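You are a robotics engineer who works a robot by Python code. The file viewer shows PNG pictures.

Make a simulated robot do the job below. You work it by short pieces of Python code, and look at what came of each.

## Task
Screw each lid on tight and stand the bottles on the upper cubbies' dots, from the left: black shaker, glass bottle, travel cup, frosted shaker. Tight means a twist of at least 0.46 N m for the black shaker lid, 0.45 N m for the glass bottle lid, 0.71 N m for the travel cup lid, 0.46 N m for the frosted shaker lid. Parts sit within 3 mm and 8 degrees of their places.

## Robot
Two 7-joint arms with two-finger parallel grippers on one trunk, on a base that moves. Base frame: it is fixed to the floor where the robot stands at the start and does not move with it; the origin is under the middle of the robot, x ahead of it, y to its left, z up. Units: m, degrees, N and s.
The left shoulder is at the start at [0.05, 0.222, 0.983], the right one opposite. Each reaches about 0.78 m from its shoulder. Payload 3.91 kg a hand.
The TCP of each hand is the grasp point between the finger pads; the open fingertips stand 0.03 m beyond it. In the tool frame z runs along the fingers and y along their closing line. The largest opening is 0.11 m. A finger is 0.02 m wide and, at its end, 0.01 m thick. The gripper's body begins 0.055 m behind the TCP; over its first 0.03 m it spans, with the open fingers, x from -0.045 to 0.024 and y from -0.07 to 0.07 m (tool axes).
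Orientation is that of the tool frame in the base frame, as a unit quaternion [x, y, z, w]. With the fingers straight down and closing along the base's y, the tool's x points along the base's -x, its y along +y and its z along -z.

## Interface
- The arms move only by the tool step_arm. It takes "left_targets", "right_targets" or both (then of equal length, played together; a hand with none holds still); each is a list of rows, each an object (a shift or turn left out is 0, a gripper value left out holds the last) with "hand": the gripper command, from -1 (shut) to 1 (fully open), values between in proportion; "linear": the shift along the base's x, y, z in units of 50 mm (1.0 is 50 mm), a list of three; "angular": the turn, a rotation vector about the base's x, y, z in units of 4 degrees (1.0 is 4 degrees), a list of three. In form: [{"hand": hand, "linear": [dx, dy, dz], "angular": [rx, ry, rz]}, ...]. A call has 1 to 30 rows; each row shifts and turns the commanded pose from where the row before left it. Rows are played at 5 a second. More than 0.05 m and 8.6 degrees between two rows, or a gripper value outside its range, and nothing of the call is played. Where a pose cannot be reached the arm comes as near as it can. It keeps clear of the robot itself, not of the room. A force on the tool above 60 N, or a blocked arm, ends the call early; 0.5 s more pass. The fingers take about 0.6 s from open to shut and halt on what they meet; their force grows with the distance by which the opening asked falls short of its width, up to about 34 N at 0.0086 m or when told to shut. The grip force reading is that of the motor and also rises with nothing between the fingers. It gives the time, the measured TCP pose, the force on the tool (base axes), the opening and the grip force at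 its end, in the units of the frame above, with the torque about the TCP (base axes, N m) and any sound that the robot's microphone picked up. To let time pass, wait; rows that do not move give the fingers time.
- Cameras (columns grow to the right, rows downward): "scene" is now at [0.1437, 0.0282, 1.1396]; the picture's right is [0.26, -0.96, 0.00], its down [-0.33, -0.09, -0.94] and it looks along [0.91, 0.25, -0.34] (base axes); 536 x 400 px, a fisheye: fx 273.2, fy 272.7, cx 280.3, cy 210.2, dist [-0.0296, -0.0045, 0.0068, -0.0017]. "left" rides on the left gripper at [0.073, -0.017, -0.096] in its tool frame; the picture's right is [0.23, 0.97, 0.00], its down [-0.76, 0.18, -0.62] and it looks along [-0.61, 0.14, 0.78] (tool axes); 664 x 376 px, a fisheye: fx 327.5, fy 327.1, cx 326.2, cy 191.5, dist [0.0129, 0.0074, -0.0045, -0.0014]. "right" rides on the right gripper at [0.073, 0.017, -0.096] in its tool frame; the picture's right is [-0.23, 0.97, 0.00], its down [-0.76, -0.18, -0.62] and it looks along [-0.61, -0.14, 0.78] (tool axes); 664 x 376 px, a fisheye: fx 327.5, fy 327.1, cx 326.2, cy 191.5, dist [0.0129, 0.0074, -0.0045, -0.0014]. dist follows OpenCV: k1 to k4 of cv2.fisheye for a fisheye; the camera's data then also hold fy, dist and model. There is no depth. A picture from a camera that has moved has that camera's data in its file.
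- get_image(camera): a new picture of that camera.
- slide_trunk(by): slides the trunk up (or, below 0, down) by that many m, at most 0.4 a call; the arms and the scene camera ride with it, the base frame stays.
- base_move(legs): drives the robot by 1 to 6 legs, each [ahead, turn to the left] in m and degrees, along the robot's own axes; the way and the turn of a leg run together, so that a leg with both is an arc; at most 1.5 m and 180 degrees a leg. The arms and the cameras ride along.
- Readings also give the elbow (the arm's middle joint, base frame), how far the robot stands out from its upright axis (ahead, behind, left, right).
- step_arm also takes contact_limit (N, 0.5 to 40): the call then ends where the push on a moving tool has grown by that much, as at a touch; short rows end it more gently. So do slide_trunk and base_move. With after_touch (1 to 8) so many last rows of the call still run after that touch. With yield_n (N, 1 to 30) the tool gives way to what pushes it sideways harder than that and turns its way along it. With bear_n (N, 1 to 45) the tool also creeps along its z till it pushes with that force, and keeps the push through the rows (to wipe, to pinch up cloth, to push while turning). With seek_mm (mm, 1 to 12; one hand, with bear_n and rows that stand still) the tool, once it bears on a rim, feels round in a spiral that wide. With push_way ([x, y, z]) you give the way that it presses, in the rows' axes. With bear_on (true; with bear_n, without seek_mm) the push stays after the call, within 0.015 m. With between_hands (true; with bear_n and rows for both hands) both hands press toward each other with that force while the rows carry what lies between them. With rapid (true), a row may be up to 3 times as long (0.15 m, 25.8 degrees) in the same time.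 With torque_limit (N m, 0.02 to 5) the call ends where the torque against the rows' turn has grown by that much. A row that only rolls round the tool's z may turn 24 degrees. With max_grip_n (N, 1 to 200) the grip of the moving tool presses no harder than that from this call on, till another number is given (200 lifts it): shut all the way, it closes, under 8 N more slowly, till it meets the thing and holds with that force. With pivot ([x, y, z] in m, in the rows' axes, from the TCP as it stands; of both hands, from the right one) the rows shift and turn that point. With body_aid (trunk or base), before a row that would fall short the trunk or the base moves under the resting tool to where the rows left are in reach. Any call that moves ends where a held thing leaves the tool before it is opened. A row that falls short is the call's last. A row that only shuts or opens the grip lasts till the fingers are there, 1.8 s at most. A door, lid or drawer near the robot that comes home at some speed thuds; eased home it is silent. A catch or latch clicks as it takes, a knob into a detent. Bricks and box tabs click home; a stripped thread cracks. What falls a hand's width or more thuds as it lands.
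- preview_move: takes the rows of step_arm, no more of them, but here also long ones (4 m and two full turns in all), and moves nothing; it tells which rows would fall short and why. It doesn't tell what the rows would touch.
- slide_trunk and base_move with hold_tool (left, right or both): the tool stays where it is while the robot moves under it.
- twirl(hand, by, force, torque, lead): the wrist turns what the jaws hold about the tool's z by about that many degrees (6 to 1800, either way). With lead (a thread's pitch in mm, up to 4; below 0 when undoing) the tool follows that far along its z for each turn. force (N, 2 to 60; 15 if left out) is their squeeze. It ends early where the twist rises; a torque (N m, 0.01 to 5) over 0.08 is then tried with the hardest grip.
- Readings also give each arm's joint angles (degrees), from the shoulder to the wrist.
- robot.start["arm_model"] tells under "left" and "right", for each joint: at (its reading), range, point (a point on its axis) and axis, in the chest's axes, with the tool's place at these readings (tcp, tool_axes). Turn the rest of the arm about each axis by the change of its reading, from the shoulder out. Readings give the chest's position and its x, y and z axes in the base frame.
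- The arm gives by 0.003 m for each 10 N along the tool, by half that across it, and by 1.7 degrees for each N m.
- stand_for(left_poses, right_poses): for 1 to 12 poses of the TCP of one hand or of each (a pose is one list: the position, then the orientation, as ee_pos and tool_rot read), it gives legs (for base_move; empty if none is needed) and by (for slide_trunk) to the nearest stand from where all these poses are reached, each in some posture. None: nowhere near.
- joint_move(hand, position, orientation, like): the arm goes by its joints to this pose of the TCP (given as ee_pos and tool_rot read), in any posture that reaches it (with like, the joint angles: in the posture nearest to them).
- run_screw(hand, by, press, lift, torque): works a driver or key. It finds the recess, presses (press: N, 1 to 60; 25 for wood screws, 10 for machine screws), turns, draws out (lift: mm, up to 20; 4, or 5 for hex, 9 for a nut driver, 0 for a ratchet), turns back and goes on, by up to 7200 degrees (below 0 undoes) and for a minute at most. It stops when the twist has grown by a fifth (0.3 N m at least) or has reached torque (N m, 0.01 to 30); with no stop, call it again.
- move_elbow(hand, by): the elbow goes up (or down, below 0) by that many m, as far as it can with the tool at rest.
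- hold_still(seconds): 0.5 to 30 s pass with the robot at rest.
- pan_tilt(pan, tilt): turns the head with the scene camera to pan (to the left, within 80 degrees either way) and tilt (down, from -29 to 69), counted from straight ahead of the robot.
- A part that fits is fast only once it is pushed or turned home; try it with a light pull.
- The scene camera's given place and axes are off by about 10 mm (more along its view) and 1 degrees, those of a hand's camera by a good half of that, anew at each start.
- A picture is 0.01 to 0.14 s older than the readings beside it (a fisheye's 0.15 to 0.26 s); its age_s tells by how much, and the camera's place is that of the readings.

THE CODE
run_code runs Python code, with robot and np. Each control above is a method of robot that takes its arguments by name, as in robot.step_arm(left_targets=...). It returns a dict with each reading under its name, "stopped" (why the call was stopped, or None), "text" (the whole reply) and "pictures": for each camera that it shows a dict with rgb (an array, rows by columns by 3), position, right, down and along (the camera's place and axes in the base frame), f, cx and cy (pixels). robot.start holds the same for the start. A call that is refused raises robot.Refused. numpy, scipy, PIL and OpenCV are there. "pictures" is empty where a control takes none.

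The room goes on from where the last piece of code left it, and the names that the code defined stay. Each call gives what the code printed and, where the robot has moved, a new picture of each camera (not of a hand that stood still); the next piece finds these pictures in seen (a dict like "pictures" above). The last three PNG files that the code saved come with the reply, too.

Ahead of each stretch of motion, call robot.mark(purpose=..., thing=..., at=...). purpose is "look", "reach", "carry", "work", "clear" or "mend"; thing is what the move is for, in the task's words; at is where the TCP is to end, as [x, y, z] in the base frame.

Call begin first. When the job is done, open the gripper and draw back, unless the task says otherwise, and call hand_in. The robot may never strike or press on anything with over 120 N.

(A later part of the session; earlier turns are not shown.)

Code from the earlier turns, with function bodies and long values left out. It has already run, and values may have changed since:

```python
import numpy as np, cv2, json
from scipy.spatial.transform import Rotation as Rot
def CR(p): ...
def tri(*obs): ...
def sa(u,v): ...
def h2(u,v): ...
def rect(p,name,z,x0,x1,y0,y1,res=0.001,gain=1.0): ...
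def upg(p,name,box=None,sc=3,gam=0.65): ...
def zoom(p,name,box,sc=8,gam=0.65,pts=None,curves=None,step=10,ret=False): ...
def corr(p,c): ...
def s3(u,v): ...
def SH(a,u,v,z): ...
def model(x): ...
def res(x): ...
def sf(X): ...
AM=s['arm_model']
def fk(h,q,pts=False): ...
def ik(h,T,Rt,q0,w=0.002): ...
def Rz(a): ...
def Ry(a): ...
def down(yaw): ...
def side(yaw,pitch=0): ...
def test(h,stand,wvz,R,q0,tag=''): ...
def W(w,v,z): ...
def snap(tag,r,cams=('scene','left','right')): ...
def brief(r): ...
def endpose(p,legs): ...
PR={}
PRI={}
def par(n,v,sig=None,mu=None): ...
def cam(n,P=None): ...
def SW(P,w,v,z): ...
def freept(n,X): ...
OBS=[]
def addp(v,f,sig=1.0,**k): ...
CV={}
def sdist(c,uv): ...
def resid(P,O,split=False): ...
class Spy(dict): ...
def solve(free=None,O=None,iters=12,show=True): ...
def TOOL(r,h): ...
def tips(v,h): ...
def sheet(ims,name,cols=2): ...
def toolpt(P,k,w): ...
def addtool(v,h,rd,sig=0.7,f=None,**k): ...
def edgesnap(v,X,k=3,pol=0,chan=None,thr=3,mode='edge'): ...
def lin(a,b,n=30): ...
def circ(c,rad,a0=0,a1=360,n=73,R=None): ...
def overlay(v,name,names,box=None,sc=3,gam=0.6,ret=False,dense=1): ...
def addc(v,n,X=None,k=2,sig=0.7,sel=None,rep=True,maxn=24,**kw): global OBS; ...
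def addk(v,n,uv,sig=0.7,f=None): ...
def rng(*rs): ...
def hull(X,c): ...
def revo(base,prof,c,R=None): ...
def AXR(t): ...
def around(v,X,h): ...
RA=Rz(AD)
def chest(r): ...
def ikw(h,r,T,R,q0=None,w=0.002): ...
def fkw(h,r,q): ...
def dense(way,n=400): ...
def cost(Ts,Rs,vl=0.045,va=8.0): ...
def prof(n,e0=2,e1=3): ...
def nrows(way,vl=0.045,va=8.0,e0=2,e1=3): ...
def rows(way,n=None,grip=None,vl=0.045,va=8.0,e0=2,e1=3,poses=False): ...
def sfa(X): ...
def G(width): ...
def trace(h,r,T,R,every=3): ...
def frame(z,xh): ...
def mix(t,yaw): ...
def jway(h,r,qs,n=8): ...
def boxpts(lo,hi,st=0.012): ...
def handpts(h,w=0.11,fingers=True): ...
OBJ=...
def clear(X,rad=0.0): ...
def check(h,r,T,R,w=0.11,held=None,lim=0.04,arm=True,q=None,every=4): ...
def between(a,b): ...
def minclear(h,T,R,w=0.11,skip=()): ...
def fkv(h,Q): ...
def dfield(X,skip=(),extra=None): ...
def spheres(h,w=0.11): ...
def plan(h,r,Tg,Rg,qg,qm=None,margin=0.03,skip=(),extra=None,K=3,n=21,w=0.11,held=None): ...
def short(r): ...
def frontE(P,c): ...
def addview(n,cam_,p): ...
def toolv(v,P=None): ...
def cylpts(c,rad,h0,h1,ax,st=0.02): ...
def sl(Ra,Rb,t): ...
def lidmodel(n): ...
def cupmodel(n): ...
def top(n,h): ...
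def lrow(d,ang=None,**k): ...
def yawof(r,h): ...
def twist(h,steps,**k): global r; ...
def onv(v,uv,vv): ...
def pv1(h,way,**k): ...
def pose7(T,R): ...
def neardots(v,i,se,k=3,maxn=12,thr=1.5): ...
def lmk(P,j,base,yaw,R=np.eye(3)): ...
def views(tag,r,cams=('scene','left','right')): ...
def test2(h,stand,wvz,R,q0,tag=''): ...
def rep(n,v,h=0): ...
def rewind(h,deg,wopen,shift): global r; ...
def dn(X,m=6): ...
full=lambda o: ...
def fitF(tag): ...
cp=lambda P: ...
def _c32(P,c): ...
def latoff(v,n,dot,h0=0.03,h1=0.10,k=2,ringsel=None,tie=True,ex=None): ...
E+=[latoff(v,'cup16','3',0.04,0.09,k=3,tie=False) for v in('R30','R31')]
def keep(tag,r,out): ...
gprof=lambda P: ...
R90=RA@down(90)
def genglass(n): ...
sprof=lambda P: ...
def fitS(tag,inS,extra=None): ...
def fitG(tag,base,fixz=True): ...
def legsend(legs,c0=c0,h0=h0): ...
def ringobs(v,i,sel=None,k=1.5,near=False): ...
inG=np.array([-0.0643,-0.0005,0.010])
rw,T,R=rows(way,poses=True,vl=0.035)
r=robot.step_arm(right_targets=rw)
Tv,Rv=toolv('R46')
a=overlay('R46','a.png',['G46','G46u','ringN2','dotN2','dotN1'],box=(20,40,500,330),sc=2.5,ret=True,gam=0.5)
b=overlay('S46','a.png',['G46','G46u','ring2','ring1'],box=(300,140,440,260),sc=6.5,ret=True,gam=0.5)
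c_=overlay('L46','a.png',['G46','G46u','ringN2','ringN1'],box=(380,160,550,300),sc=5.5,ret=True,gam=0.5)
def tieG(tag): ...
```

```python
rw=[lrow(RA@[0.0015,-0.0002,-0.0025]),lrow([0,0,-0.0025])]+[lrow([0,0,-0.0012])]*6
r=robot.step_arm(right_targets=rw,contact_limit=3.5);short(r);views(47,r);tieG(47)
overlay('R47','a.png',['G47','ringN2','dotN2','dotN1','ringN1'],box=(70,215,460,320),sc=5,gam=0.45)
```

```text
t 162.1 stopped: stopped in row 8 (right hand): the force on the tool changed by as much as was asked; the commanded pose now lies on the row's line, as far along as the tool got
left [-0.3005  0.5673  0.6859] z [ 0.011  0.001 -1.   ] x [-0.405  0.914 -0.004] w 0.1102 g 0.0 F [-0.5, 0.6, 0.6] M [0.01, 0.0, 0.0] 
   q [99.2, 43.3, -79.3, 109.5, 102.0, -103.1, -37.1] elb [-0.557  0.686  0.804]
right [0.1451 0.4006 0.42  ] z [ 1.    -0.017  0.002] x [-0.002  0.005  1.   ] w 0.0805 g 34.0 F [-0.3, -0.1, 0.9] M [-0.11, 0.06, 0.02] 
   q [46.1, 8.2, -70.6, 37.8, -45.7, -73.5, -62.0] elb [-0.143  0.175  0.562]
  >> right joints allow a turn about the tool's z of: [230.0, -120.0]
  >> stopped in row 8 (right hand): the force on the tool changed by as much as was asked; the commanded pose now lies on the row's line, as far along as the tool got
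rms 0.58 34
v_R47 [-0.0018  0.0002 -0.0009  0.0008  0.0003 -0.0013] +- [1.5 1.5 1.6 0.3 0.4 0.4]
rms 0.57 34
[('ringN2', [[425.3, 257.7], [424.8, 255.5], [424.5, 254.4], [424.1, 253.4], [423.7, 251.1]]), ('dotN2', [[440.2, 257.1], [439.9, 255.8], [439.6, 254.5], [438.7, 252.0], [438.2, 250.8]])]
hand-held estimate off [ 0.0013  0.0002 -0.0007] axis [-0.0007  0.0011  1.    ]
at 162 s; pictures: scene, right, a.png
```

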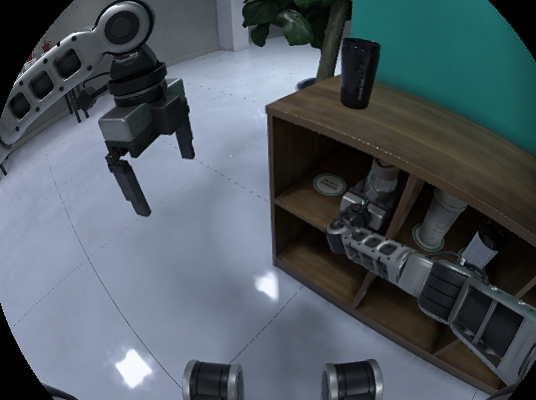

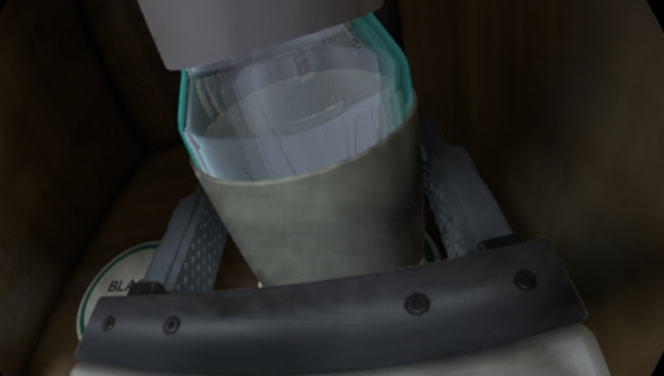

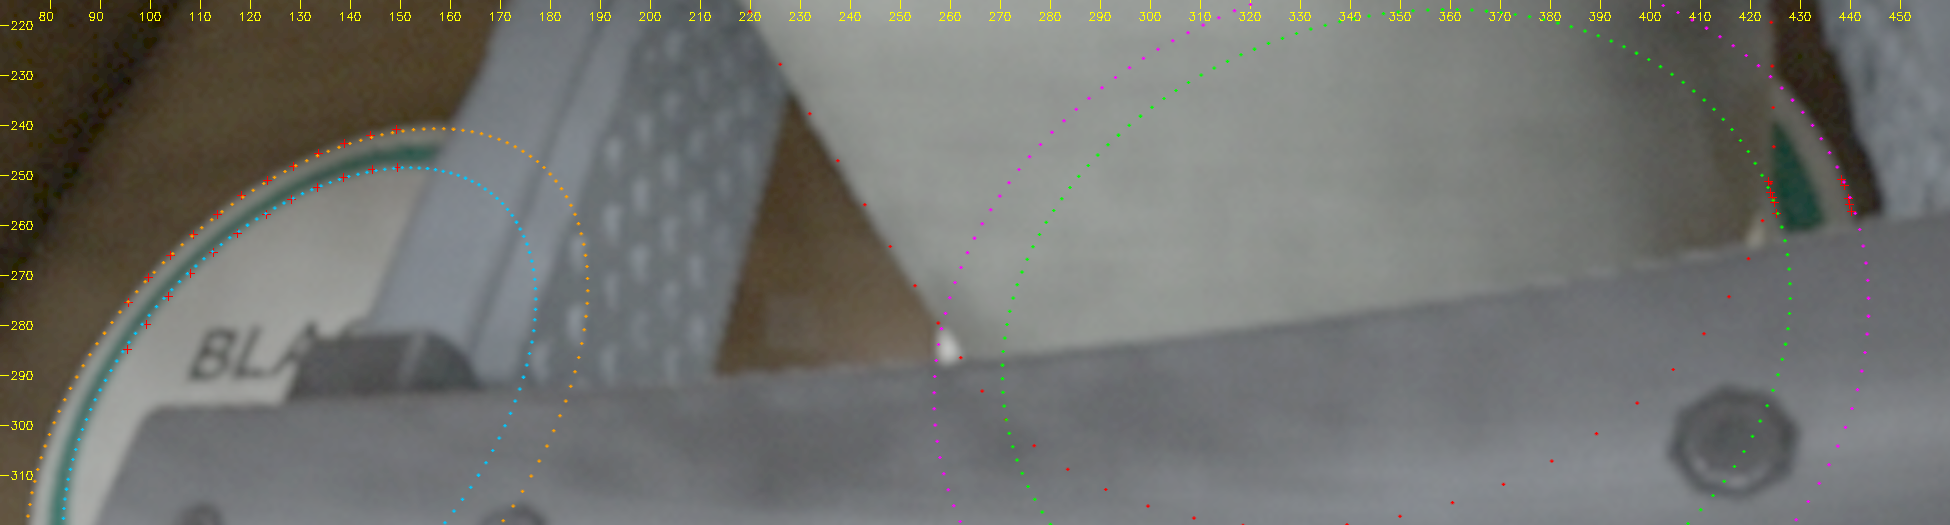

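```python
OBJ['glassD']=(PR['G47'][:2].copy(),0.0415,0.36,0.516)
T0,R0=TOOL(r,'right');z=R0[:,2]
way=[(T0,R0),(T0-z*0.06+[0,0,0.002],R0),(W(0.005,0.403,0.46),RA@side(3)),(W(-0.075,0.39,0.525),RA@side(16))]
rw,T,R=rows(way,poses=True,e1=2);print(len(rw))
a=check('right',r,T,R,0.099,every=2);print([round(float(clear(x)['div1']),3) for x in a],[round(float(clear(x)['top']),3) for x in a])
print(robot.preview_move(right_targets=rw)['text'])
```

```text
8
0 [0.145 0.401 0.42 ] [ 46.   8. -71.  37. -46. -73. -62.] e0 elb [-0.15  0.17  0.56]
2 [0.103 0.401 0.421] [ 42.  10. -70.  50. -47. -81. -67.] e0 elb [-0.15  0.15  0.55]
4 [0.024 0.403 0.448] [ 35.  14. -69.  73. -52. -92. -78.] e0 elb [-0.16  0.12  0.53]
6 [-0.045  0.398  0.496] [ 29.  19. -70.  96. -56. -95. -89.] e0 elb [-0.16  0.08  0.52]
8 [-0.075  0.39   0.525] [ 27.  22. -70. 107. -57. -95. -95.] e0 elb [-0.16  0.06  0.51]
right {('hand', 'glassD'): (0.007, 0), ('hand', 'floor'): (0.014, 0), ('hand', 'div1'): (0.013, 0), ('arm', 'floor'): (0.029, 0), ('arm', 'div1'): (0.031, 0)}
[0.013, 0.013, 0.014, 0.014, 0.021, 0.022, 0.027, 0.032, 0.037] [0.089, 0.089, 0.088, 0.093, 0.099, 0.11, 0.109, 0.093, 0.086]
every row is in reach
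at 162 s; pictures: scene
```

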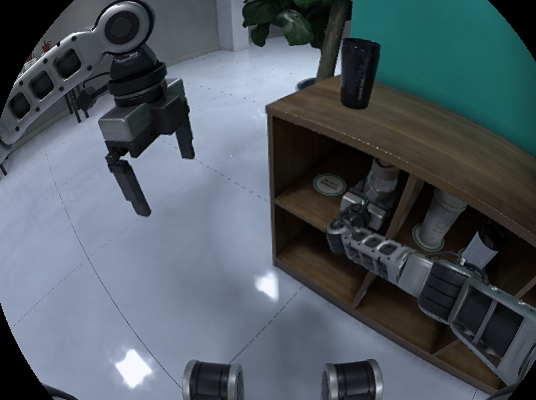

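```python
robot.mark(purpose='clear',thing='glass bottle',at=[float(a) for a in way[-1][0]])
r=robot.step_arm(right_targets=[{'hand':G(0.099)}]+rw);short(r);views(48,r)
PR['G48']=PR['G47'].copy();PR['G48'][2]=0.3578;genglass('G48')
a=overlay('R48','a.png',['G48','G48u','ringN2','dotN2','ringN1'],box=(230,20,510,230),sc=4.5,ret=True,gam=0.5)
b=overlay('S48','a.png',['G48','G48u','ring2','ring1'],box=(300,140,440,240),sc=8,ret=True,gam=0.5)
sheet([a,b],'a.png')
```

```text
t 164.6 stopped: None
left [-0.3005  0.5673  0.6859] z [ 0.011  0.001 -1.   ] x [-0.405  0.914 -0.004] w 0.1102 g 0.0 F [-0.8, 0.2, -0.3] M [0.02, 0.0, -0.01] 
   q [99.2, 43.3, -79.3, 109.5, 102.0, -103.1, -37.1] elb [-0.557  0.686  0.804]
right [-0.0745  0.3893  0.5259] z [ 0.963  0.271 -0.004] x [ 0.004 -0.001  1.   ] w 0.0983 g 0.1 F [0.0, 0.1, 0.1] M [0.03, -0.02, -0.03] 
   q [35.0, 23.8, -78.9, 107.6, -51.2, -101.5, -91.0] elb [-0.137  0.076  0.535]
  >> right joints allow a turn about the tool's z of: [30.0, -90.0]
at 165 s; pictures: scene, right
```

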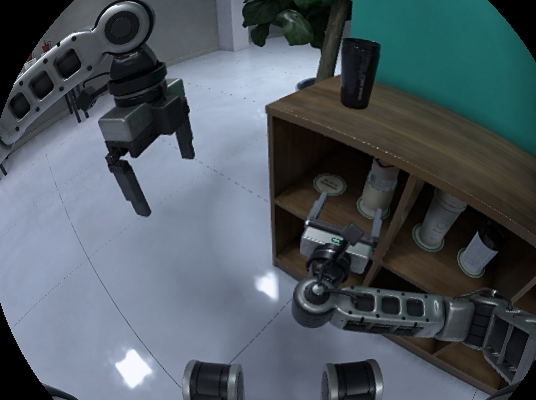

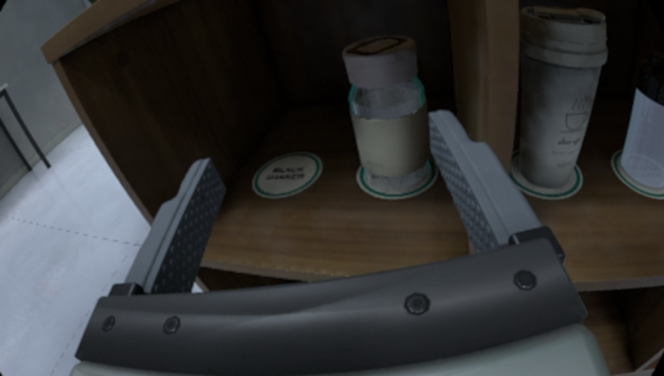

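```python
v='R48'
for it in range(2):
    neardots(v,'1',None,k=2,thr=1,maxn=16);neardots(v,'2',lambda x,y:(y>183)|(x>432)&(y>165),k=2,thr=1,maxn=16);neardots(v,'3',lambda x,y:(y>180)&(x>522),k=2,thr=1,maxn=12)
    solve(['v_R48'],show=['v_R48'] if it else [])
ringobs('S48','1');ringobs('S48','3',lambda x,y:y>232+(x-415)*0.4);ringobs('S48','2',lambda x,y:(y>207)&(x<378));solve(['v_S48'],show=[])
PRI['G48']=(np.r_[PR['G47'][:2],0.3575,0,0],np.array([.004,.004,.0005,.001,.001]))
X=dn(CV['G48'](PR,cam(v)),4);X=X[X[:,2]<0.3578+0.085];j=np.argmax(np.linalg.norm(np.diff(np.r_[X,X[:1]],axis=0),axis=1));X=np.roll(X,-j-1,0)
print(addc(v,'G48',X=X,k=2,maxn=30,thr=1.5),addc(v,'G48u',k=2,maxn=14,mode='edge',thr=1.5,sel=lambda x,y:(y>112-(x-355)*0.1)&(x>360)&(x<420)))
X=dn(CV['G48'](PR,cam('S48')),4);X=X[X[:,2]<0.3578+0.085];j=np.argmax(np.linalg.norm(np.diff(np.r_[X,X[:1]],axis=0),axis=1));X=np.roll(X,-j-1,0)
print(addc('S48','G48',X=X,k=1.5,maxn=16,sel=lambda x,y:y<202))
solve(['G48'],show=['G48']);print('off',(RA.T@np.r_[PR['G48'][:2]-PR['dot2'],0]).round(4))
latoff('R48','G48','2',0.035,0.085);latoff('S48','G48','2',0.04,0.085,ringsel=lambda x,y:x<378)
e1=latoff('R48','cup16','3',0.03,0.1,ringsel=lambda x,y:x>520);e2=latoff('S48','cup16','3',0.045,0.1)
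Aa=np.array([e[0] for e in E+[e1,e2] if e]);b=np.array([e[1] for e in E+[e1,e2] if e]);x=np.linalg.lstsq(Aa,b,rcond=None)[0];print('cup',x,np.linalg.norm(x),(Aa@x-b).round(2))
overlay('R48','a.png',['G48','G48u','ringN2','cup16','ringN3'],box=(330,20,620,215),sc=6,gam=0.5)
```

```text
rms 1.07 88
v_R48 [-0.0025  0.0044  0.0036  0.0011  0.001   0.0004] +- [1.1 1.1 0.9 0.5 0.4 0.4]
rms 0.63 88
rms 0.33 48
30 14
16
G48 [ 0.5925  0.5513  0.3577  0.0001 -0.0001] +- [0.6 0.3 0.4 1.  1. ]
rms 1.11 60
off [0.0003 0.0001 0.    ]
R48 az 10 edges [ 0.41 -0.78] ring -0.03 lateral mm -0.14
S48 az 13 edges [0.94 0.37] ring 0.96 lateral mm -0.30
R48 az -21 edges [ 0.06 -0.16] ring -0.1 lateral mm -1.52
S48 az -5 edges [-0.16 -0.55] ring -0.63 lateral mm -0.85
cup [-1.0153 -0.8673] 1.335329496168558 [-0.43  0.15  0.1   0.08  0.11 -0.36 -0.34  0.04  0.52  0.09  0.34 -0.11]
at 165 s; pictures: a.png
```

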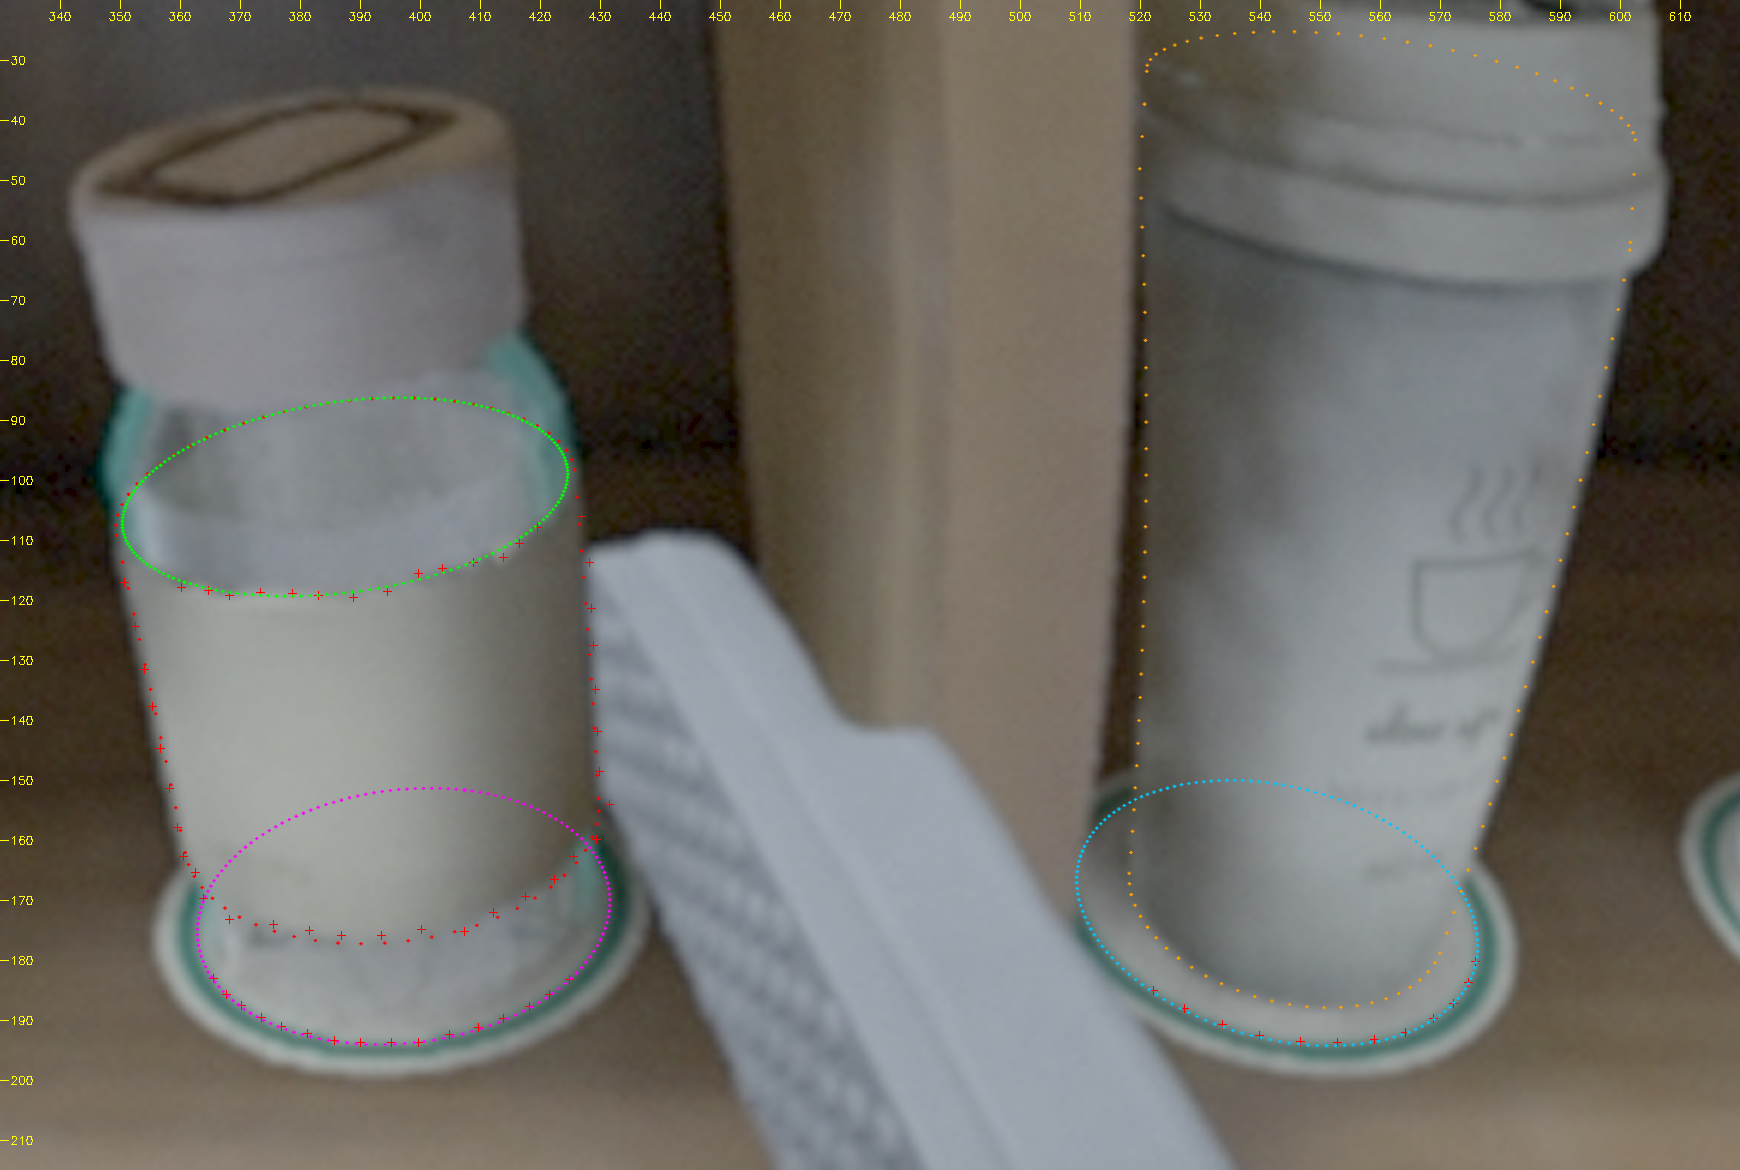

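```python
def fake(r,w,v,zc,hd):
    f=dict(r);c,C=chest(r);c2=W(w,v,zc);C2=RA@Rz(hd);f['chest position']=c2;f['chest axes']=C2.T
    for h in('left','right'):
        T,R=TOOL(r,h);f[h+'_ee_pos']=c2+C2@C.T@(T-c);f[h+'_tool_rot']=Rot.from_matrix(C2@C.T@R).as_quat()
    return f
c0=sfa(r['chest position']);h0=r['robot x, y, heading'][2]-13.35;print(c0,h0)
for legs in([[0.182,-44]],[[0.18,-40]],[[0.178,-50]]): print(legs,legsend(legs,c0,h0)[-1])
f=fake(r,-0.337,0.244,0.983,-4.5)
for h in('left','right'): T,R=TOOL(f,h);print(h,sfa(T),(RA.T@R).round(2).T)
bk=sfa(np.r_[PR['blackr'][:2],0]);lb=sfa(np.r_[PR['lidB'][:2],0]);print(bk,lb)
for yaw in(-30,-15,0):
    Rs_=RA@side(yaw);q,e=ikw('left',f,W(bk[0],bk[1],0.70)-Rs_[:,2]*0.01,Rs_,[48,40,-100,110,-60,-60,-65],w=0.01);print('black',yaw,q.round(0),round(e,1),sfa(fkw('left',f,q)[2][3]).round(2))
for yaw in(-55,-40,-25):
    Rs_=RA@side(yaw);q,e=ikw('left',f,W(0.075,0.225,0.70)-Rs_[:,2]*0.01,Rs_,[48,20,-100,100,-60,-50,-65],w=0.01);print('work',yaw,q.round(0),round(e,1),sfa(fkw('left',f,q)[2][3]).round(2),fk('left',q,True)[2][5].round(2))
for yaw in(90,-90):
    q,e=ikw('right',f,W(lb[0],lb[1],0.669),RA@down(yaw),[78,26,-90,50,88,-77,0],w=0.01);print('lidB',yaw,q.round(0),round(e,1))
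for yaw in(90,135,180,-135,-90,-45,0,45):
    q,e=ikw('right',f,W(0.075,0.225,0.81),RA@down(yaw),[92,16,-90,100,92,-90,0],w=0.01);print('cap',yaw,q.round(0),round(e,1))
```

```text
[-0.5082  0.1909  0.7627] 39.65
[[0.182, -44]] (array([-0.3389,  0.2448]), -4.350000000000003)
[[0.18, -40]] (array([-0.342 ,  0.2502]), -0.3500000000000014)
[[0.178, -50]] (array([-0.3413,  0.2345]), -10.350000000000001)
left [0.0737 0.3711 0.9062] [[ 0.34  0.94 -0.  ]
 [ 0.94 -0.34  0.01]
 [ 0.01 -0.01 -1.  ]]
right [0.113  0.0861 0.7462] [[ 0.   -0.    1.  ]
 [-0.47 -0.88 -0.  ]
 [ 0.88 -0.47 -0.  ]]
[0.1438 0.5092 0.    ] [ 0.2235 -0.0278  0.    ]
black -30 [  50.   74. -104.  102.  -97.  -49.  -15.] 0.0 [-0.17  0.74  0.92]
black -15 [  48.   71. -103.  109.  -73.  -58.  -38.] 0.0 [-0.17  0.73  0.9 ]
black 0 [  45.   65. -100.  113.  -57.  -73.  -52.] 0.0 [-0.15  0.71  0.88]
work -55 [  53.   43. -107.  109.  -81.  -40.  -45.] 0.0 [-0.07  0.64  0.84] [ 0.28  0.17 -0.28]
work -40 [  46.   39. -102.  113.  -65.  -54.  -66.] 0.0 [-0.09  0.62  0.81] [ 0.25  0.13 -0.28]
work -25 [ 38.  32. -97. 112. -60. -69. -78.] 0.0 [-0.1   0.59  0.77] [ 0.22  0.08 -0.28]
lidB 90 [ 77.  26. -91.  52.  85. -78. -68.] 0.0
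lidB -90 [ 77.  26. -91.  52.  85. -78. 112.] 0.0
cap 90 [ 93.  13. -90.  93.  93. -91. -14.] 0.0
cap 135 [ 93.  13. -90.  93.  93. -91. -59.] 0.0
cap 180 [  93.   13.  -90.   93.   93.  -91. -104.] 0.0
cap -135 [  93.   13.  -90.   93.   93.  -91. -149.] 0.0
cap -90 [ 93.  13. -90.  93.  93. -91. 166.] 0.0
cap -45 [ 93.  13. -90.  93.  93. -91. 121.] 0.0
cap 0 [ 93.  13. -90.  93.  93. -91.  76.] 0.0
cap 45 [ 93.  13. -90.  93.  93. -91.  31.] 0.0
at 165 s; pictures: none, as the robot has not moved
```

```python
OBJ['lidB']=(PR['lidB'][:2].copy(),0.047,0.636,0.688)
def planboth(f,yL=-15):
    RsL=RA@side(yL);gL=np.r_[PR['blackr'][:2],0.6361+0.066]-RsL[:,2]*0.010;preL=gL-RsL[:,2]*0.075+[0,0,0.004]
    qL,e=ikw('left',f,preL,RsL,[48,70,-103,115,-73,-60,-40],w=0.01);print(qL.round(0),e)
    wL=plan('left',f,preL,RsL,qL,margin=0.025)
    gR=np.r_[PR['lidB'][:2],0.6361+0.0335];preR=gR+[0,0,0.075]
    qR,e=ikw('right',f,preR,R90,[84,26,-90,55,88,-84,-68],w=0.01);print(qR.round(0),e)
    wR=plan('right',f,preR,R90,qR,margin=0.025)
    return wL+[(gL,RsL)],wR+[(gR,R90)]
wL,wR=planboth(f)
print(nrows(wL),nrows(wR))
n=max(nrows(wL,e1=4),nrows(wR,e1=4))
rl,T1,R1=rows(wL,n,1,e1=4,poses=True);rr,T2,R2=rows(wR,n,1,e1=4,poses=True)
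a=check('left',f,T1,R1,every=3);b=check('right',f,T2,R2,every=3);between(a,b)
```

```text
[  43.   80. -108.  118.  -81.  -65.  -37.] 0.002395742650435509
cost 17.6 len 0.394 qmid [  79.   78. -105.  137.    0.  -80.  -45.] qend [  57.   79. -123.  118.  -79.  -68.  -36.]
[ 85.  29. -90.  58.  88. -85. -66.] 0.000832542192848581
cost 7.0 len 0.179 qmid [  66.   19.  -77.   84.   21. -107.  -66.] qend [ 82.  29. -85.  58.  83. -88. -66.]
21 18
0 [0.074 0.371 0.906] [  99.   43.  -79.  109.  102. -103.  -37.] e0 elb [-0.03  0.63  1.02]
3 [0.078 0.43  0.879] [  97.   54.  -81.  122.   86. -103.  -42.] e0 elb [-0.06  0.67  1.01]
6 [0.094 0.495 0.846] [ 89.  67. -86. 135.  55. -97. -49.] e0 elb [-0.11  0.72  0.98]
9 [0.123 0.538 0.814] [ 78.  75. -95. 137.  15. -85. -49.] e0 elb [-0.15  0.74  0.96]
12 [0.103 0.57  0.805] [  67.   85. -106.  138.  -28.  -75.  -38.] e0 elb [-0.21  0.75  0.96]
15 [0.054 0.564 0.79 ] [  57.   92. -115.  134.  -68.  -70.  -27.] e0 elb [-0.24  0.76  0.97]
18 [0.06  0.534 0.71 ] [  53.   80. -119.  119.  -79.  -68.  -35.] e0 elb [-0.2   0.75  0.93]
21 [0.126 0.513 0.702] [  58.   71. -116.  111.  -72.  -62.  -37.] e0 elb [-0.16  0.73  0.92]
22 [0.134 0.512 0.702] [  58.   70. -115.  110.  -71.  -61.  -37.] e0 elb [-0.15  0.73  0.91]
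left {('hand', 'black'): (0.011, 20), ('hand', 'top'): (0.022, 22), ('arm', 'top'): (0.038, 22)}
0 [0.113 0.086 0.746] [  35.   24.  -79.  108.  -51. -102.  -91.] e0 elb [-0.15 -0.1   0.76]
3 [0.145 0.073 0.741] [  39.   22.  -74.  104.  -37. -103.  -87.] e0 elb [-0.13 -0.09  0.77]
6 [0.18  0.057 0.739] [  46.   18.  -66.   96.  -17. -106.  -84.] e0 elb [-0.1  -0.07  0.79]
9 [0.204 0.042 0.743] [  53.   15.  -60.   85.    2. -109.  -80.] e0 elb [-0.07 -0.06  0.82]
12 [0.219 0.023 0.747] [  60.   14.  -54.   74.   19. -110.  -76.] e0 elb [-0.05 -0.06  0.85]
15 [ 0.223 -0.001  0.747] [  64.   17.  -49.   65.   35. -108.  -74.] e0 elb [-0.05 -0.07  0.87]
18 [ 0.223 -0.028  0.74 ] [  64.   21.  -44.   57.   50. -104.  -73.] e0 elb [-0.05 -0.1   0.87]
21 [ 0.223 -0.028  0.677] [ 59.  19. -44.  53.  46. -96. -76.] e0 elb [-0.06 -0.09  0.85]
22 [ 0.223 -0.028  0.67 ] [ 59.  19. -44.  52.  46. -95. -76.] e0 elb [-0.06 -0.08  0.85]
right {('hand', 'lidB'): (0.008, 22), ('hand', 'top'): (0.004, 22), ('hand', 'div2'): (0.027, 22)}
hands apart (0.194, 0)
at 165 s; pictures: none, as the robot has not moved
```

```python
import copy
def planL(f,yL,margin,back=0.085,q4max=134,qm=None):
    RsL=RA@side(yL);gL=np.r_[PR['blackr'][:2],0.6361+0.066]-RsL[:,2]*0.010;preL=gL-RsL[:,2]*back+[0,0,0.012]
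    qL,e=ikw('left',f,preL,RsL,[48,75,-103,110,-85,-55,-30],w=0.01);print('goal',qL.round(0),round(e,1))
    old=copy.deepcopy(AM['left']['range']);AM['left']['range'][3][1]=q4max+7
    try: w=plan('left',f,preL,RsL,qL,margin=margin,qm=qm,skip=('top','sideL','div1'))
    finally: AM['left']['range']=old
    return w+[(gL-RsL[:,2]*0.04+[0,0,0.002],RsL),(gL,RsL)]
for yL,mg in((-35,0.04),(-20,0.04)):
    wL=planL(f,yL,mg);n=nrows(wL,e1=4);rl,T1,R1=rows(wL,n,1,e1=4,poses=True);print(n)
    a=check('left',f,T1,R1,every=3);print([round(float(clear(x)['black']),3) for x in a])
```

```text
goal [  46.   87. -105.  105. -114.  -55.   -2.] 0.0
cost 17.7 len 0.413 qmid [  91.   83. -107.  134.    0.  -57.  -57.] qend [  67.   86. -127.  105. -113.  -56.   -3.]
23
0 [0.074 0.371 0.906] [  99.   43.  -79.  109.  102. -103.  -37.] e0 elb [-0.03  0.63  1.02]
3 [0.091 0.406 0.898] [  98.   50.  -79.  118.   88. -101.  -45.] e0 elb [-0.05  0.66  1.02]
6 [0.119 0.451 0.895] [ 94.  61. -79. 129.  65. -94. -57.] e0 elb [-0.09  0.7   1.  ]
9 [0.157 0.488 0.889] [ 85.  72. -82. 133.  37. -76. -65.] e0 elb [-0.14  0.73  0.98]
12 [0.16  0.532 0.864] [ 74.  84. -92. 134.  -5. -55. -57.] e0 elb [-0.2   0.75  0.97]
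15 [0.087 0.55  0.828] [  61.   96. -106.  133.  -69.  -52.  -22.] e0 elb [-0.26  0.76  0.98]
18 [0.059 0.556 0.745] [  54.   91. -113.  114. -106.  -55.   -5.] e0 elb [-0.24  0.76  0.97]
21 [0.114 0.53  0.703] [  56.   78. -111.  101. -107.  -51.   -6.] e0 elb [-0.18  0.74  0.93]
23 [0.136 0.515 0.702] [  57.   74. -110.   99. -104.  -49.   -7.] e0 elb [-0.17  0.74  0.92]
left {('hand', 'black'): (0.013, 21), ('hand', 'top'): (0.022, 23), ('arm', 'top'): (0.025, 23)}
[0.137, 0.132, 0.121, 0.098, 0.08, 0.066, 0.053, 0.047, 0.044, 0.042, 0.038, 0.042, 0.035, 0.035, 0.047, 0.042, 0.038, 0.04, 0.042, 0.043, 0.021, 0.013, 0.013, 0.013]
goal [  43.   85. -107.  117.  -89.  -61.  -29.] 0.0
cost 18.1 len 0.448 qmid [ 67.  81. -88. 134.  -7. -78. -50.] qend [ 27.  85. -91. 117. -90. -60. -29.]
23
0 [0.074 0.371 0.906] [  99.   43.  -79.  109.  102. -103.  -37.] e0 elb [-0.03  0.63  1.02]
3 [0.091 0.42  0.895] [  98.   50.  -80.  118.   87. -104.  -44.] e0 elb [-0.05  0.66  1.02]
6 [0.118 0.487 0.887] [  94.   62.  -83.  129.   59. -101.  -51.] e0 elb [-0.09  0.7   1.  ]
9 [0.15  0.547 0.872] [ 85.  73. -89. 134.  24. -87. -54.] e0 elb [-0.14  0.73  0.97]
12 [0.136 0.59  0.847] [  73.   84. -101.  135.  -19.  -75.  -45.] e0 elb [-0.2   0.75  0.97]
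15 [0.071 0.578 0.821] [  61.   93. -113.  134.  -65.  -71.  -27.] e0 elb [-0.25  0.76  0.98]
18 [0.045 0.546 0.749] [  55.   89. -119.  123.  -88.  -65.  -24.] e0 elb [-0.23  0.76  0.96]
21 [0.109 0.522 0.703] [  57.   75. -117.  111.  -81.  -59.  -30.] e0 elb [-0.17  0.74  0.93]
23 [0.134 0.513 0.702] [  59.   72. -115.  108.  -78.  -57.  -30.] e0 elb [-0.16  0.73  0.92]
left {('hand', 'black'): (0.013, 21), ('hand', 'top'): (0.022, 23), ('arm', 'top'): (0.035, 23)}
[0.137, 0.13, 0.117, 0.093, 0.075, 0.06, 0.049, 0.04, 0.039, 0.047, 0.047, 0.04, 0.035, 0.037, 0.053, 0.044, 0.037, 0.044, 0.048, 0.044, 0.022, 0.013, 0.013, 0.013]
at 165 s; pictures: none, as the robot has not moved
```

```python
def rel(fa,fb,T,R):
    ca,Ca=chest(fa);cb,Cb=chest(fb);return cb+Cb@Ca.T@(T-ca),Cb@Ca.T@R
def planpre(f2,f,yL=-20):
    RsL=RA@side(yL);gL=np.r_[PR['blackr'][:2],0.6361+0.066]-RsL[:,2]*0.010;preL=gL-RsL[:,2]*0.095+[0,0,0.022]
    Tg,Rg=rel(f,f2,preL,RsL);qL,e=ikw('left',f2,Tg,Rg,[48,75,-103,110,-85,-55,-30],w=0.01);print('goal',qL.round(0),round(e,1))
    old=copy.deepcopy(AM['left']['range']);AM['left']['range'][3][1]=132+7
    try: wL=plan('left',f2,Tg,Rg,qL,margin=0.04)
    finally: AM['left']['range']=old
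    preR=W(0.185,-0.01,0.765);Tg,Rg=rel(f,f2,preR,R90);qR,e=ikw('right',f2,Tg,Rg,[88,26,-90,70,88,-88,-60],w=0.01);print('goal',qR.round(0),round(e,1))
    wR=plan('right',f2,Tg,Rg,qR,margin=0.04)
    return wL,wR
f2=fake(r,c0[0],c0[1],0.983,h0)
wL,wR=planpre(f2,f);print(nrows(wL),nrows(wR));n=max(nrows(wL),nrows(wR))
rl,T1,R1=rows(wL,n,1,poses=True);rr,T2,R2=rows(wR,n,1,poses=True)
a=check('left',f2,T1,R1,every=3,lim=0.06);b=check('right',f2,T2,R2,every=3,lim=0.06);between(a,b)
for p,h in legsend([[0.183,-44]],c0,h0):
    g_=fake(r,p[0],p[1],0.983,h);o=[]
    for hh,w_ in(('left',wL),('right',wR)):
        T,R=rel(f2,g_,*w_[-1]);o.append((sfa(T).round(3),{k:round(float(v),3) for k,v in clear(T+handpts(hh)@R.T).items() if v<0.07}))
    print(round(h),o)
```

```text
goal [  43.   87. -108.  120.  -90.  -61.  -29.] 0.0
cost 11.5 len 0.316 qmid [  81.   61. -104.  132.   20.  -80.  -55.] qend [  62.   87. -127.  120.  -89.  -62.  -29.]
goal [ 87.  35. -90.  74.  88. -87. -56.] 0.0
cost 5.8 len 0.130 qmid [  51.   24.  -63.  101.    8. -108.  -72.] qend [  64.   28.  -49.   74.   59. -108.  -62.]
18 16
0 [-0.302  0.568  0.906] [  99.   43.  -79.  109.  102. -103.  -37.] e0 elb [-0.56  0.68  1.02]
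3 [-0.306  0.597  0.866] [  95.   47.  -82.  118.   84. -100.  -44.] e0 elb [-0.58  0.69  1.  ]
6 [-0.309  0.637  0.813] [ 85.  54. -87. 128.  54. -93. -53.] e0 elb [-0.61  0.69  0.97]
9 [-0.321  0.673  0.764] [ 73.  63. -96. 132.  16. -80. -58.] e0 elb [-0.66  0.68  0.94]
12 [-0.358  0.682  0.735] [  63.   73. -107.  131.  -26.  -67.  -52.] e0 elb [-0.72  0.67  0.93]
15 [-0.412  0.681  0.728] [  56.   83. -115.  125.  -69.  -61.  -37.] e0 elb [-0.77  0.65  0.94]
18 [-0.444  0.673  0.724] [  53.   87. -118.  120.  -89.  -62.  -29.] e0 elb [-0.78  0.64  0.96]
left {}
0 [-0.075  0.391  0.746] [  35.   24.  -79.  108.  -51. -102.  -91.] e0 elb [-0.14  0.08  0.76]
3 [-0.052  0.393  0.744] [  38.   23.  -74.  108.  -37. -104.  -87.] e0 elb [-0.13  0.09  0.76]
6 [-0.023  0.395  0.741] [  43.   23.  -66.  105.  -15. -107.  -80.] e0 elb [-0.11  0.1   0.78]
9 [0.004 0.393 0.743] [  49.   23.  -58.  100.    8. -108.  -74.] e0 elb [-0.09  0.11  0.81]
12 [0.022 0.387 0.75 ] [  55.   24.  -52.   92.   29. -109.  -68.] e0 elb [-0.08  0.12  0.83]
15 [0.037 0.377 0.759] [  60.   26.  -47.   80.   47. -110.  -65.] e0 elb [-0.07  0.12  0.86]
18 [0.043 0.372 0.765] [  62.   26.  -45.   74.   55. -110.  -63.] e0 elb [-0.06  0.12  0.87]
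right {('hand', 'black'): (0.058, 12)}
hands apart (0.148, 6)
35 [(array([-0.392,  0.678,  0.724]), {}), (array([0.07 , 0.341, 0.765]), {'black': 0.066})]
31 [(array([-0.341,  0.679,  0.724]), {}), (array([0.094, 0.307, 0.765]), {})]
26 [(array([-0.289,  0.676,  0.724]), {}), (array([0.116, 0.271, 0.765]), {})]
22 [(array([-0.238,  0.668,  0.724]), {}), (array([0.135, 0.234, 0.765]), {})]
18 [(array([-0.188,  0.658,  0.724]), {}), (array([0.151, 0.196, 0.765]), {})]
13 [(array([-0.139,  0.643,  0.724]), {}), (array([0.164, 0.157, 0.765]), {})]
9 [(array([-0.09 ,  0.624,  0.724]), {}), (array([0.174, 0.116, 0.765]), {})]
4 [(array([-0.044,  0.602,  0.724]), {}), (array([0.181, 0.075, 0.765]), {'loop': 0.06})]
0 [(array([0.001, 0.576, 0.724]), {'top': 0.055}), (array([0.184, 0.034, 0.765]), {'lidB': 0.048, 'loop': 0.051})]
-4 [(array([0.043, 0.547, 0.724]), {'black': 0.052, 'top': 0.044, 'sideL': 0.067}), (array([ 0.185, -0.008,  0.765]), {'lidB': 0.047, 'loop': 0.051})]
at 165 s; pictures: none, as the robot has not moved
```

```python
robot.mark(purpose='reach',thing='black shaker and its lid',at=[float(a) for a in W(0.134,0.513,0.702)])
r=robot.slide_trunk(by=0.22);short(r);views(49,r)
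c0=sfa(r['chest position']);h0=r['robot x, y, heading'][2]-13.35;print(c0,h0)
p,h=legsend([[0.183,-44]],c0,h0)[-1];f=fake(r,p[0],p[1],c0[2],h);print(p,h)
wL,wR=planpre(r,f);n=max(nrows(wL),nrows(wR))
rl,T1,R1=rows(wL,n,1,poses=True);rr,T2,R2=rows(wR,n,1,poses=True)
a=check('left',r,T1,R1,every=6,lim=0.06);b=check('right',r,T2,R2,every=6,lim=0.06);between(a,b)
print(robot.preview_move(left_targets=rl,right_targets=rr)['text'])
```

```text
t 167.8 stopped: None
left [-0.2994  0.5662  0.9059] z [ 0.013 -0.    -1.   ] x [-0.405  0.914 -0.005] w 0.1102 g 0.0 F [-1.0, 0.3, -0.3] M [-0.04, 0.01, -0.03] 
   q [99.4, 43.2, -79.2, 109.4, 102.2, -103.3, -37.2] elb [-0.557  0.684  1.021]
right [-0.0742  0.39    0.7452] z [ 0.962  0.272 -0.003] x [ 0.004 -0.003  1.   ] w 0.0983 g 0.1 F [-0.5, -1.0, -0.1] M [0.0, 0.0, 0.03] 
   q [35.2, 23.8, -79.0, 107.6, -51.1, -101.6, -91.1] elb [-0.135  0.076  0.755]
[-0.507   0.1907  0.9817] 39.65
[-0.3368  0.2449] -4.350000000000003
goal [  43.   87. -108.  120.  -90.  -61.  -29.] 0.0
cost 11.5 len 0.316 qmid [  82.   61. -103.  132.   20.  -80.  -55.] qend [  62.   87. -127.  120.  -89.  -62.  -29.]
goal [ 87.  36. -90.  74.  88. -87. -55.] 0.0
cost 5.8 len 0.133 qmid [  51.   25.  -63.  101.    8. -108.  -71.] qend [  64.   28.  -49.   74.   59. -108.  -62.]
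0 [-0.299  0.566  0.906] [  99.   43.  -79.  110.  102. -103.  -37.] e0 elb [-0.55  0.68  1.02]
6 [-0.305  0.635  0.813] [ 85.  54. -87. 128.  54. -93. -53.] e0 elb [-0.61  0.69  0.97]
12 [-0.353  0.681  0.734] [  63.   73. -107.  131.  -26.  -67.  -53.] e0 elb [-0.72  0.67  0.93]
18 [-0.439  0.672  0.724] [  53.   87. -118.  120.  -89.  -61.  -29.] e0 elb [-0.78  0.64  0.95]
left {}
0 [-0.074  0.39   0.745] [  35.   24.  -79.  108.  -51. -102.  -91.] e0 elb [-0.14  0.08  0.75]
6 [-0.021  0.393  0.74 ] [  44.   23.  -66.  106.  -15. -107.  -80.] e0 elb [-0.11  0.1   0.78]
12 [0.024 0.384 0.75 ] [  55.   25.  -52.   92.   29. -110.  -68.] e0 elb [-0.08  0.12  0.83]
18 [0.046 0.368 0.765] [  62.   27.  -45.   74.   56. -110.  -63.] e0 elb [-0.06  0.11  0.87]
right {('hand', 'black'): (0.059, 12)}
hands apart (0.147, 6)
every row is in reach
at 168 s; pictures: scene, right, left
```

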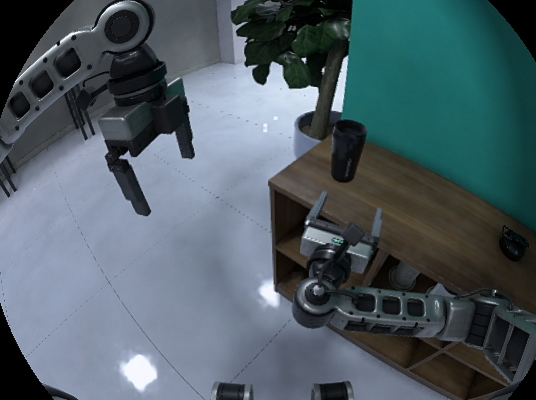

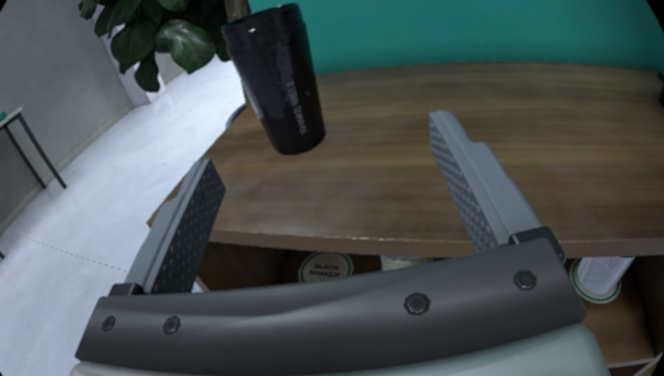

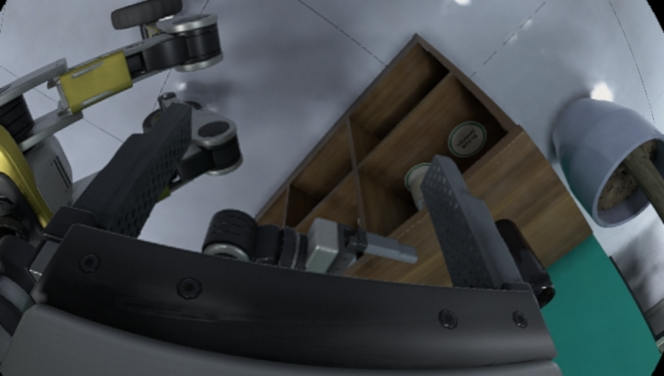

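```python
r=robot.step_arm(left_targets=rl,right_targets=rr);short(r);views(50,r)
print(sfa(wL[-1][0]),sfa(wR[-1][0]),sfa(r['chest position']))
c0=sfa(r['chest position']);h0=r['robot x, y, heading'][2]-13.35
for p,h in legsend([[0.183,-44]],c0,h0)[1::2]:
    g_=fake(r,p[0],p[1],c0[2],h);o=[]
    for hh in('left','right'):
        T,R=TOOL(g_,hh);P=fkw(hh,g_,np.array(r[hh+'_joint angles']))[2]
        o.append((sfa(T).round(3),{k:round(float(v),3) for k,v in clear(T+handpts(hh)@R.T).items() if v<0.07},{k:round(float(v),3) for k,v in clear(np.r_[lin(P[1],P[3],8),lin(P[3],P[5],8)],0.05).items() if v<0.07}))
    print(round(h),o)
```

```text
t 171.8 stopped: None
left [-0.4403  0.6713  0.7228] z [ 0.915  0.403 -0.002] x [ 0.003 -0.003  1.   ] w 0.1102 g 0.1 F [-0.9, -0.3, 1.4] M [0.01, -0.03, -0.01] 
   q [62.1, 86.3, -127.8, 119.8, -88.9, -62.4, -29.2] elb [-0.778  0.639  0.953]
right [0.0457 0.367  0.7654] z [ 0.003  0.005 -1.   ] x [ 0.693 -0.721 -0.002] w 0.1097 g 0.1 F [-0.6, 0.5, 1.1] M [0.01, 0.01, -0.01] 
   q [56.8, 21.5, -33.7, 74.9, 44.3, -115.3, -68.0] elb [-0.078  0.129  0.843]
  >> left joints allow a turn about the tool's z of: [140.0, -200.0]
  >> right joints allow a turn about the tool's z of: [240.0, -110.0]
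[-0.4389  0.6718  0.7241] [0.0461 0.3677 0.765 ] [-0.5086  0.1911  0.9838]
31 [(array([-0.34 ,  0.677,  0.723]), {}, {}), (array([0.096, 0.304, 0.765]), {}, {})]
22 [(array([-0.237,  0.666,  0.723]), {}, {}), (array([0.136, 0.231, 0.765]), {}, {})]
13 [(array([-0.138,  0.64 ,  0.723]), {}, {}), (array([0.164, 0.153, 0.765]), {}, {})]
4 [(array([-0.044,  0.6  ,  0.723]), {}, {}), (array([0.18 , 0.072, 0.765]), {'loop': 0.058}, {})]
-4 [(array([0.043, 0.545, 0.723]), {'black': 0.052, 'top': 0.043, 'sideL': 0.066}, {}), (array([ 0.184, -0.011,  0.765]), {'lidB': 0.048, 'loop': 0.052}, {})]
at 172 s; pictures: scene, right, left
```

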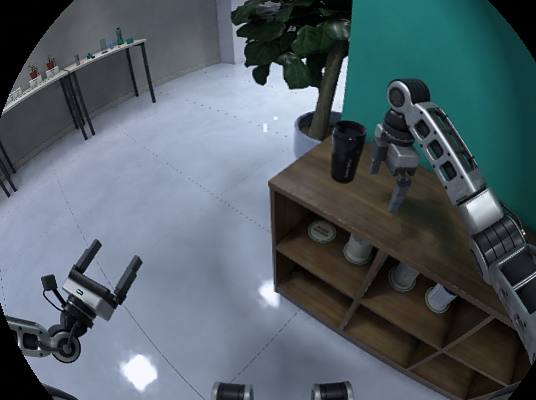

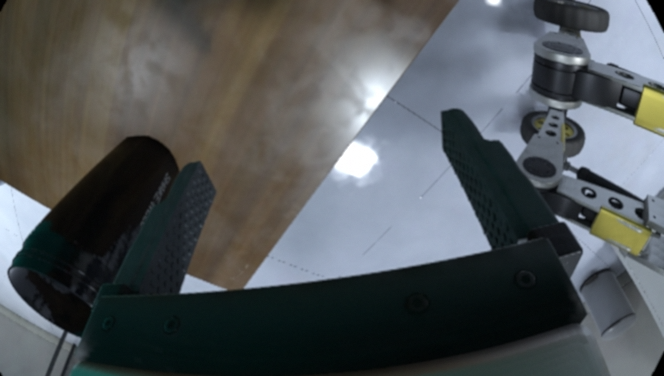

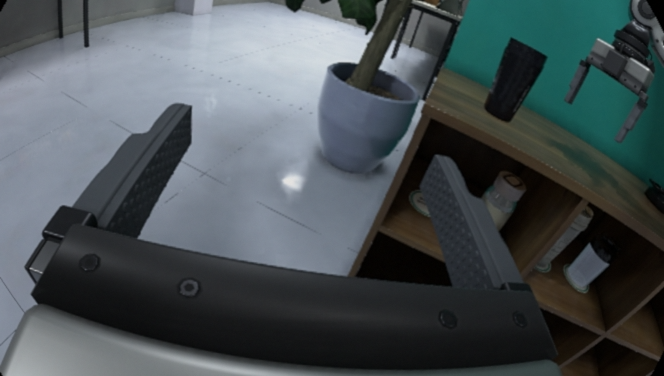

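```python
r=robot.base_move(legs=[[0.183,-44]]);short(r);print(sfa(r['chest position']),r['robot x, y, heading']);views(51,r)
a=overlay('L51','a.png',['black','blackr'],box=(150,0,500,260),sc=3,ret=True,gam=0.5)
b=overlay('R51','a.png',['lidB'],box=(170,0,520,260),sc=3,ret=True,gam=0.4)
sheet([a,b],'a.png')
```

```text
t 174.5 stopped: None
left [0.0495 0.5398 0.7227] z [ 0.936 -0.352 -0.002] x [ 0.001 -0.002  1.   ] w 0.1102 g 0.2 F [0.5, 0.2, -1.0] M [-0.01, -0.02, 0.01] 
   q [62.0, 86.2, -127.7, 119.7, -88.7, -62.5, -29.3] elb [-0.215  0.755  0.955]
right [ 0.1828 -0.015   0.7654] z [ 0.007 -0.002 -1.   ] x [-0.008 -1.     0.002] w 0.1097 g 0.0 F [0.8, 0.3, 0.6] M [0.01, -0.01, -0.01] 
   q [56.7, 21.5, -33.8, 74.9, 44.1, -115.2, -68.0] elb [-0.071 -0.098  0.844]
[-0.3369  0.2437  0.9843] [0.1516, 0.2879, 8.5]
at 174 s; pictures: scene, right, left
```

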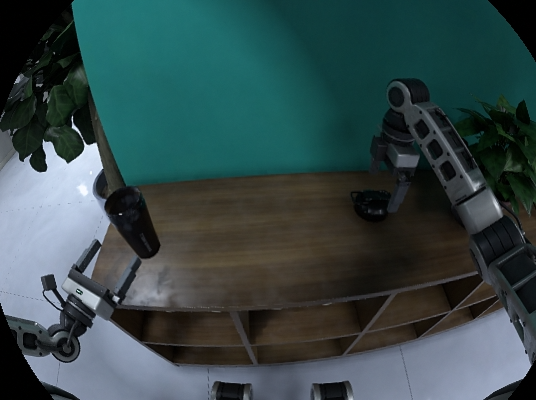

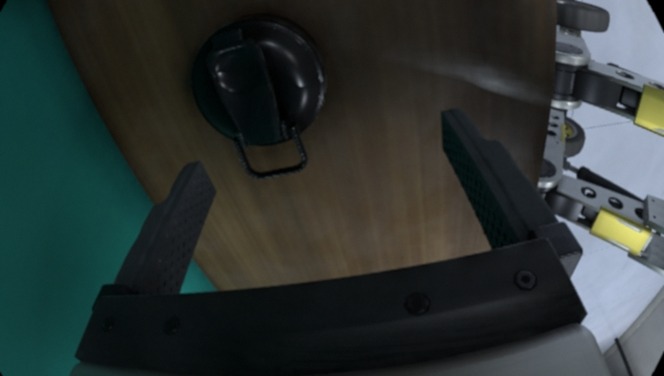

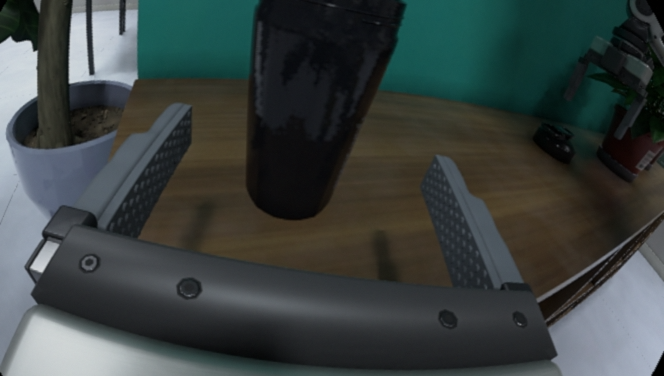

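```python
a=overlay('L51','a.png',['black','blackr'],box=(220,0,430,240),sc=4.2,ret=True,gam=0.45)
b=overlay('R51','a.png',['lidB'],box=(170,0,350,200),sc=5,ret=True,gam=0.4)
c_=overlay('R49','a.png',['black','blackr'],box=(200,0,350,170),sc=5.5,ret=True,gam=0.45)
d_=overlay('R34','a.png',['lidB'],box=(200,110,350,230),sc=6,ret=True,gam=0.4)
sheet([a,b,c_,d_],'a.png')
```

```text
at 174 s; pictures: none, as the robot has not moved
```

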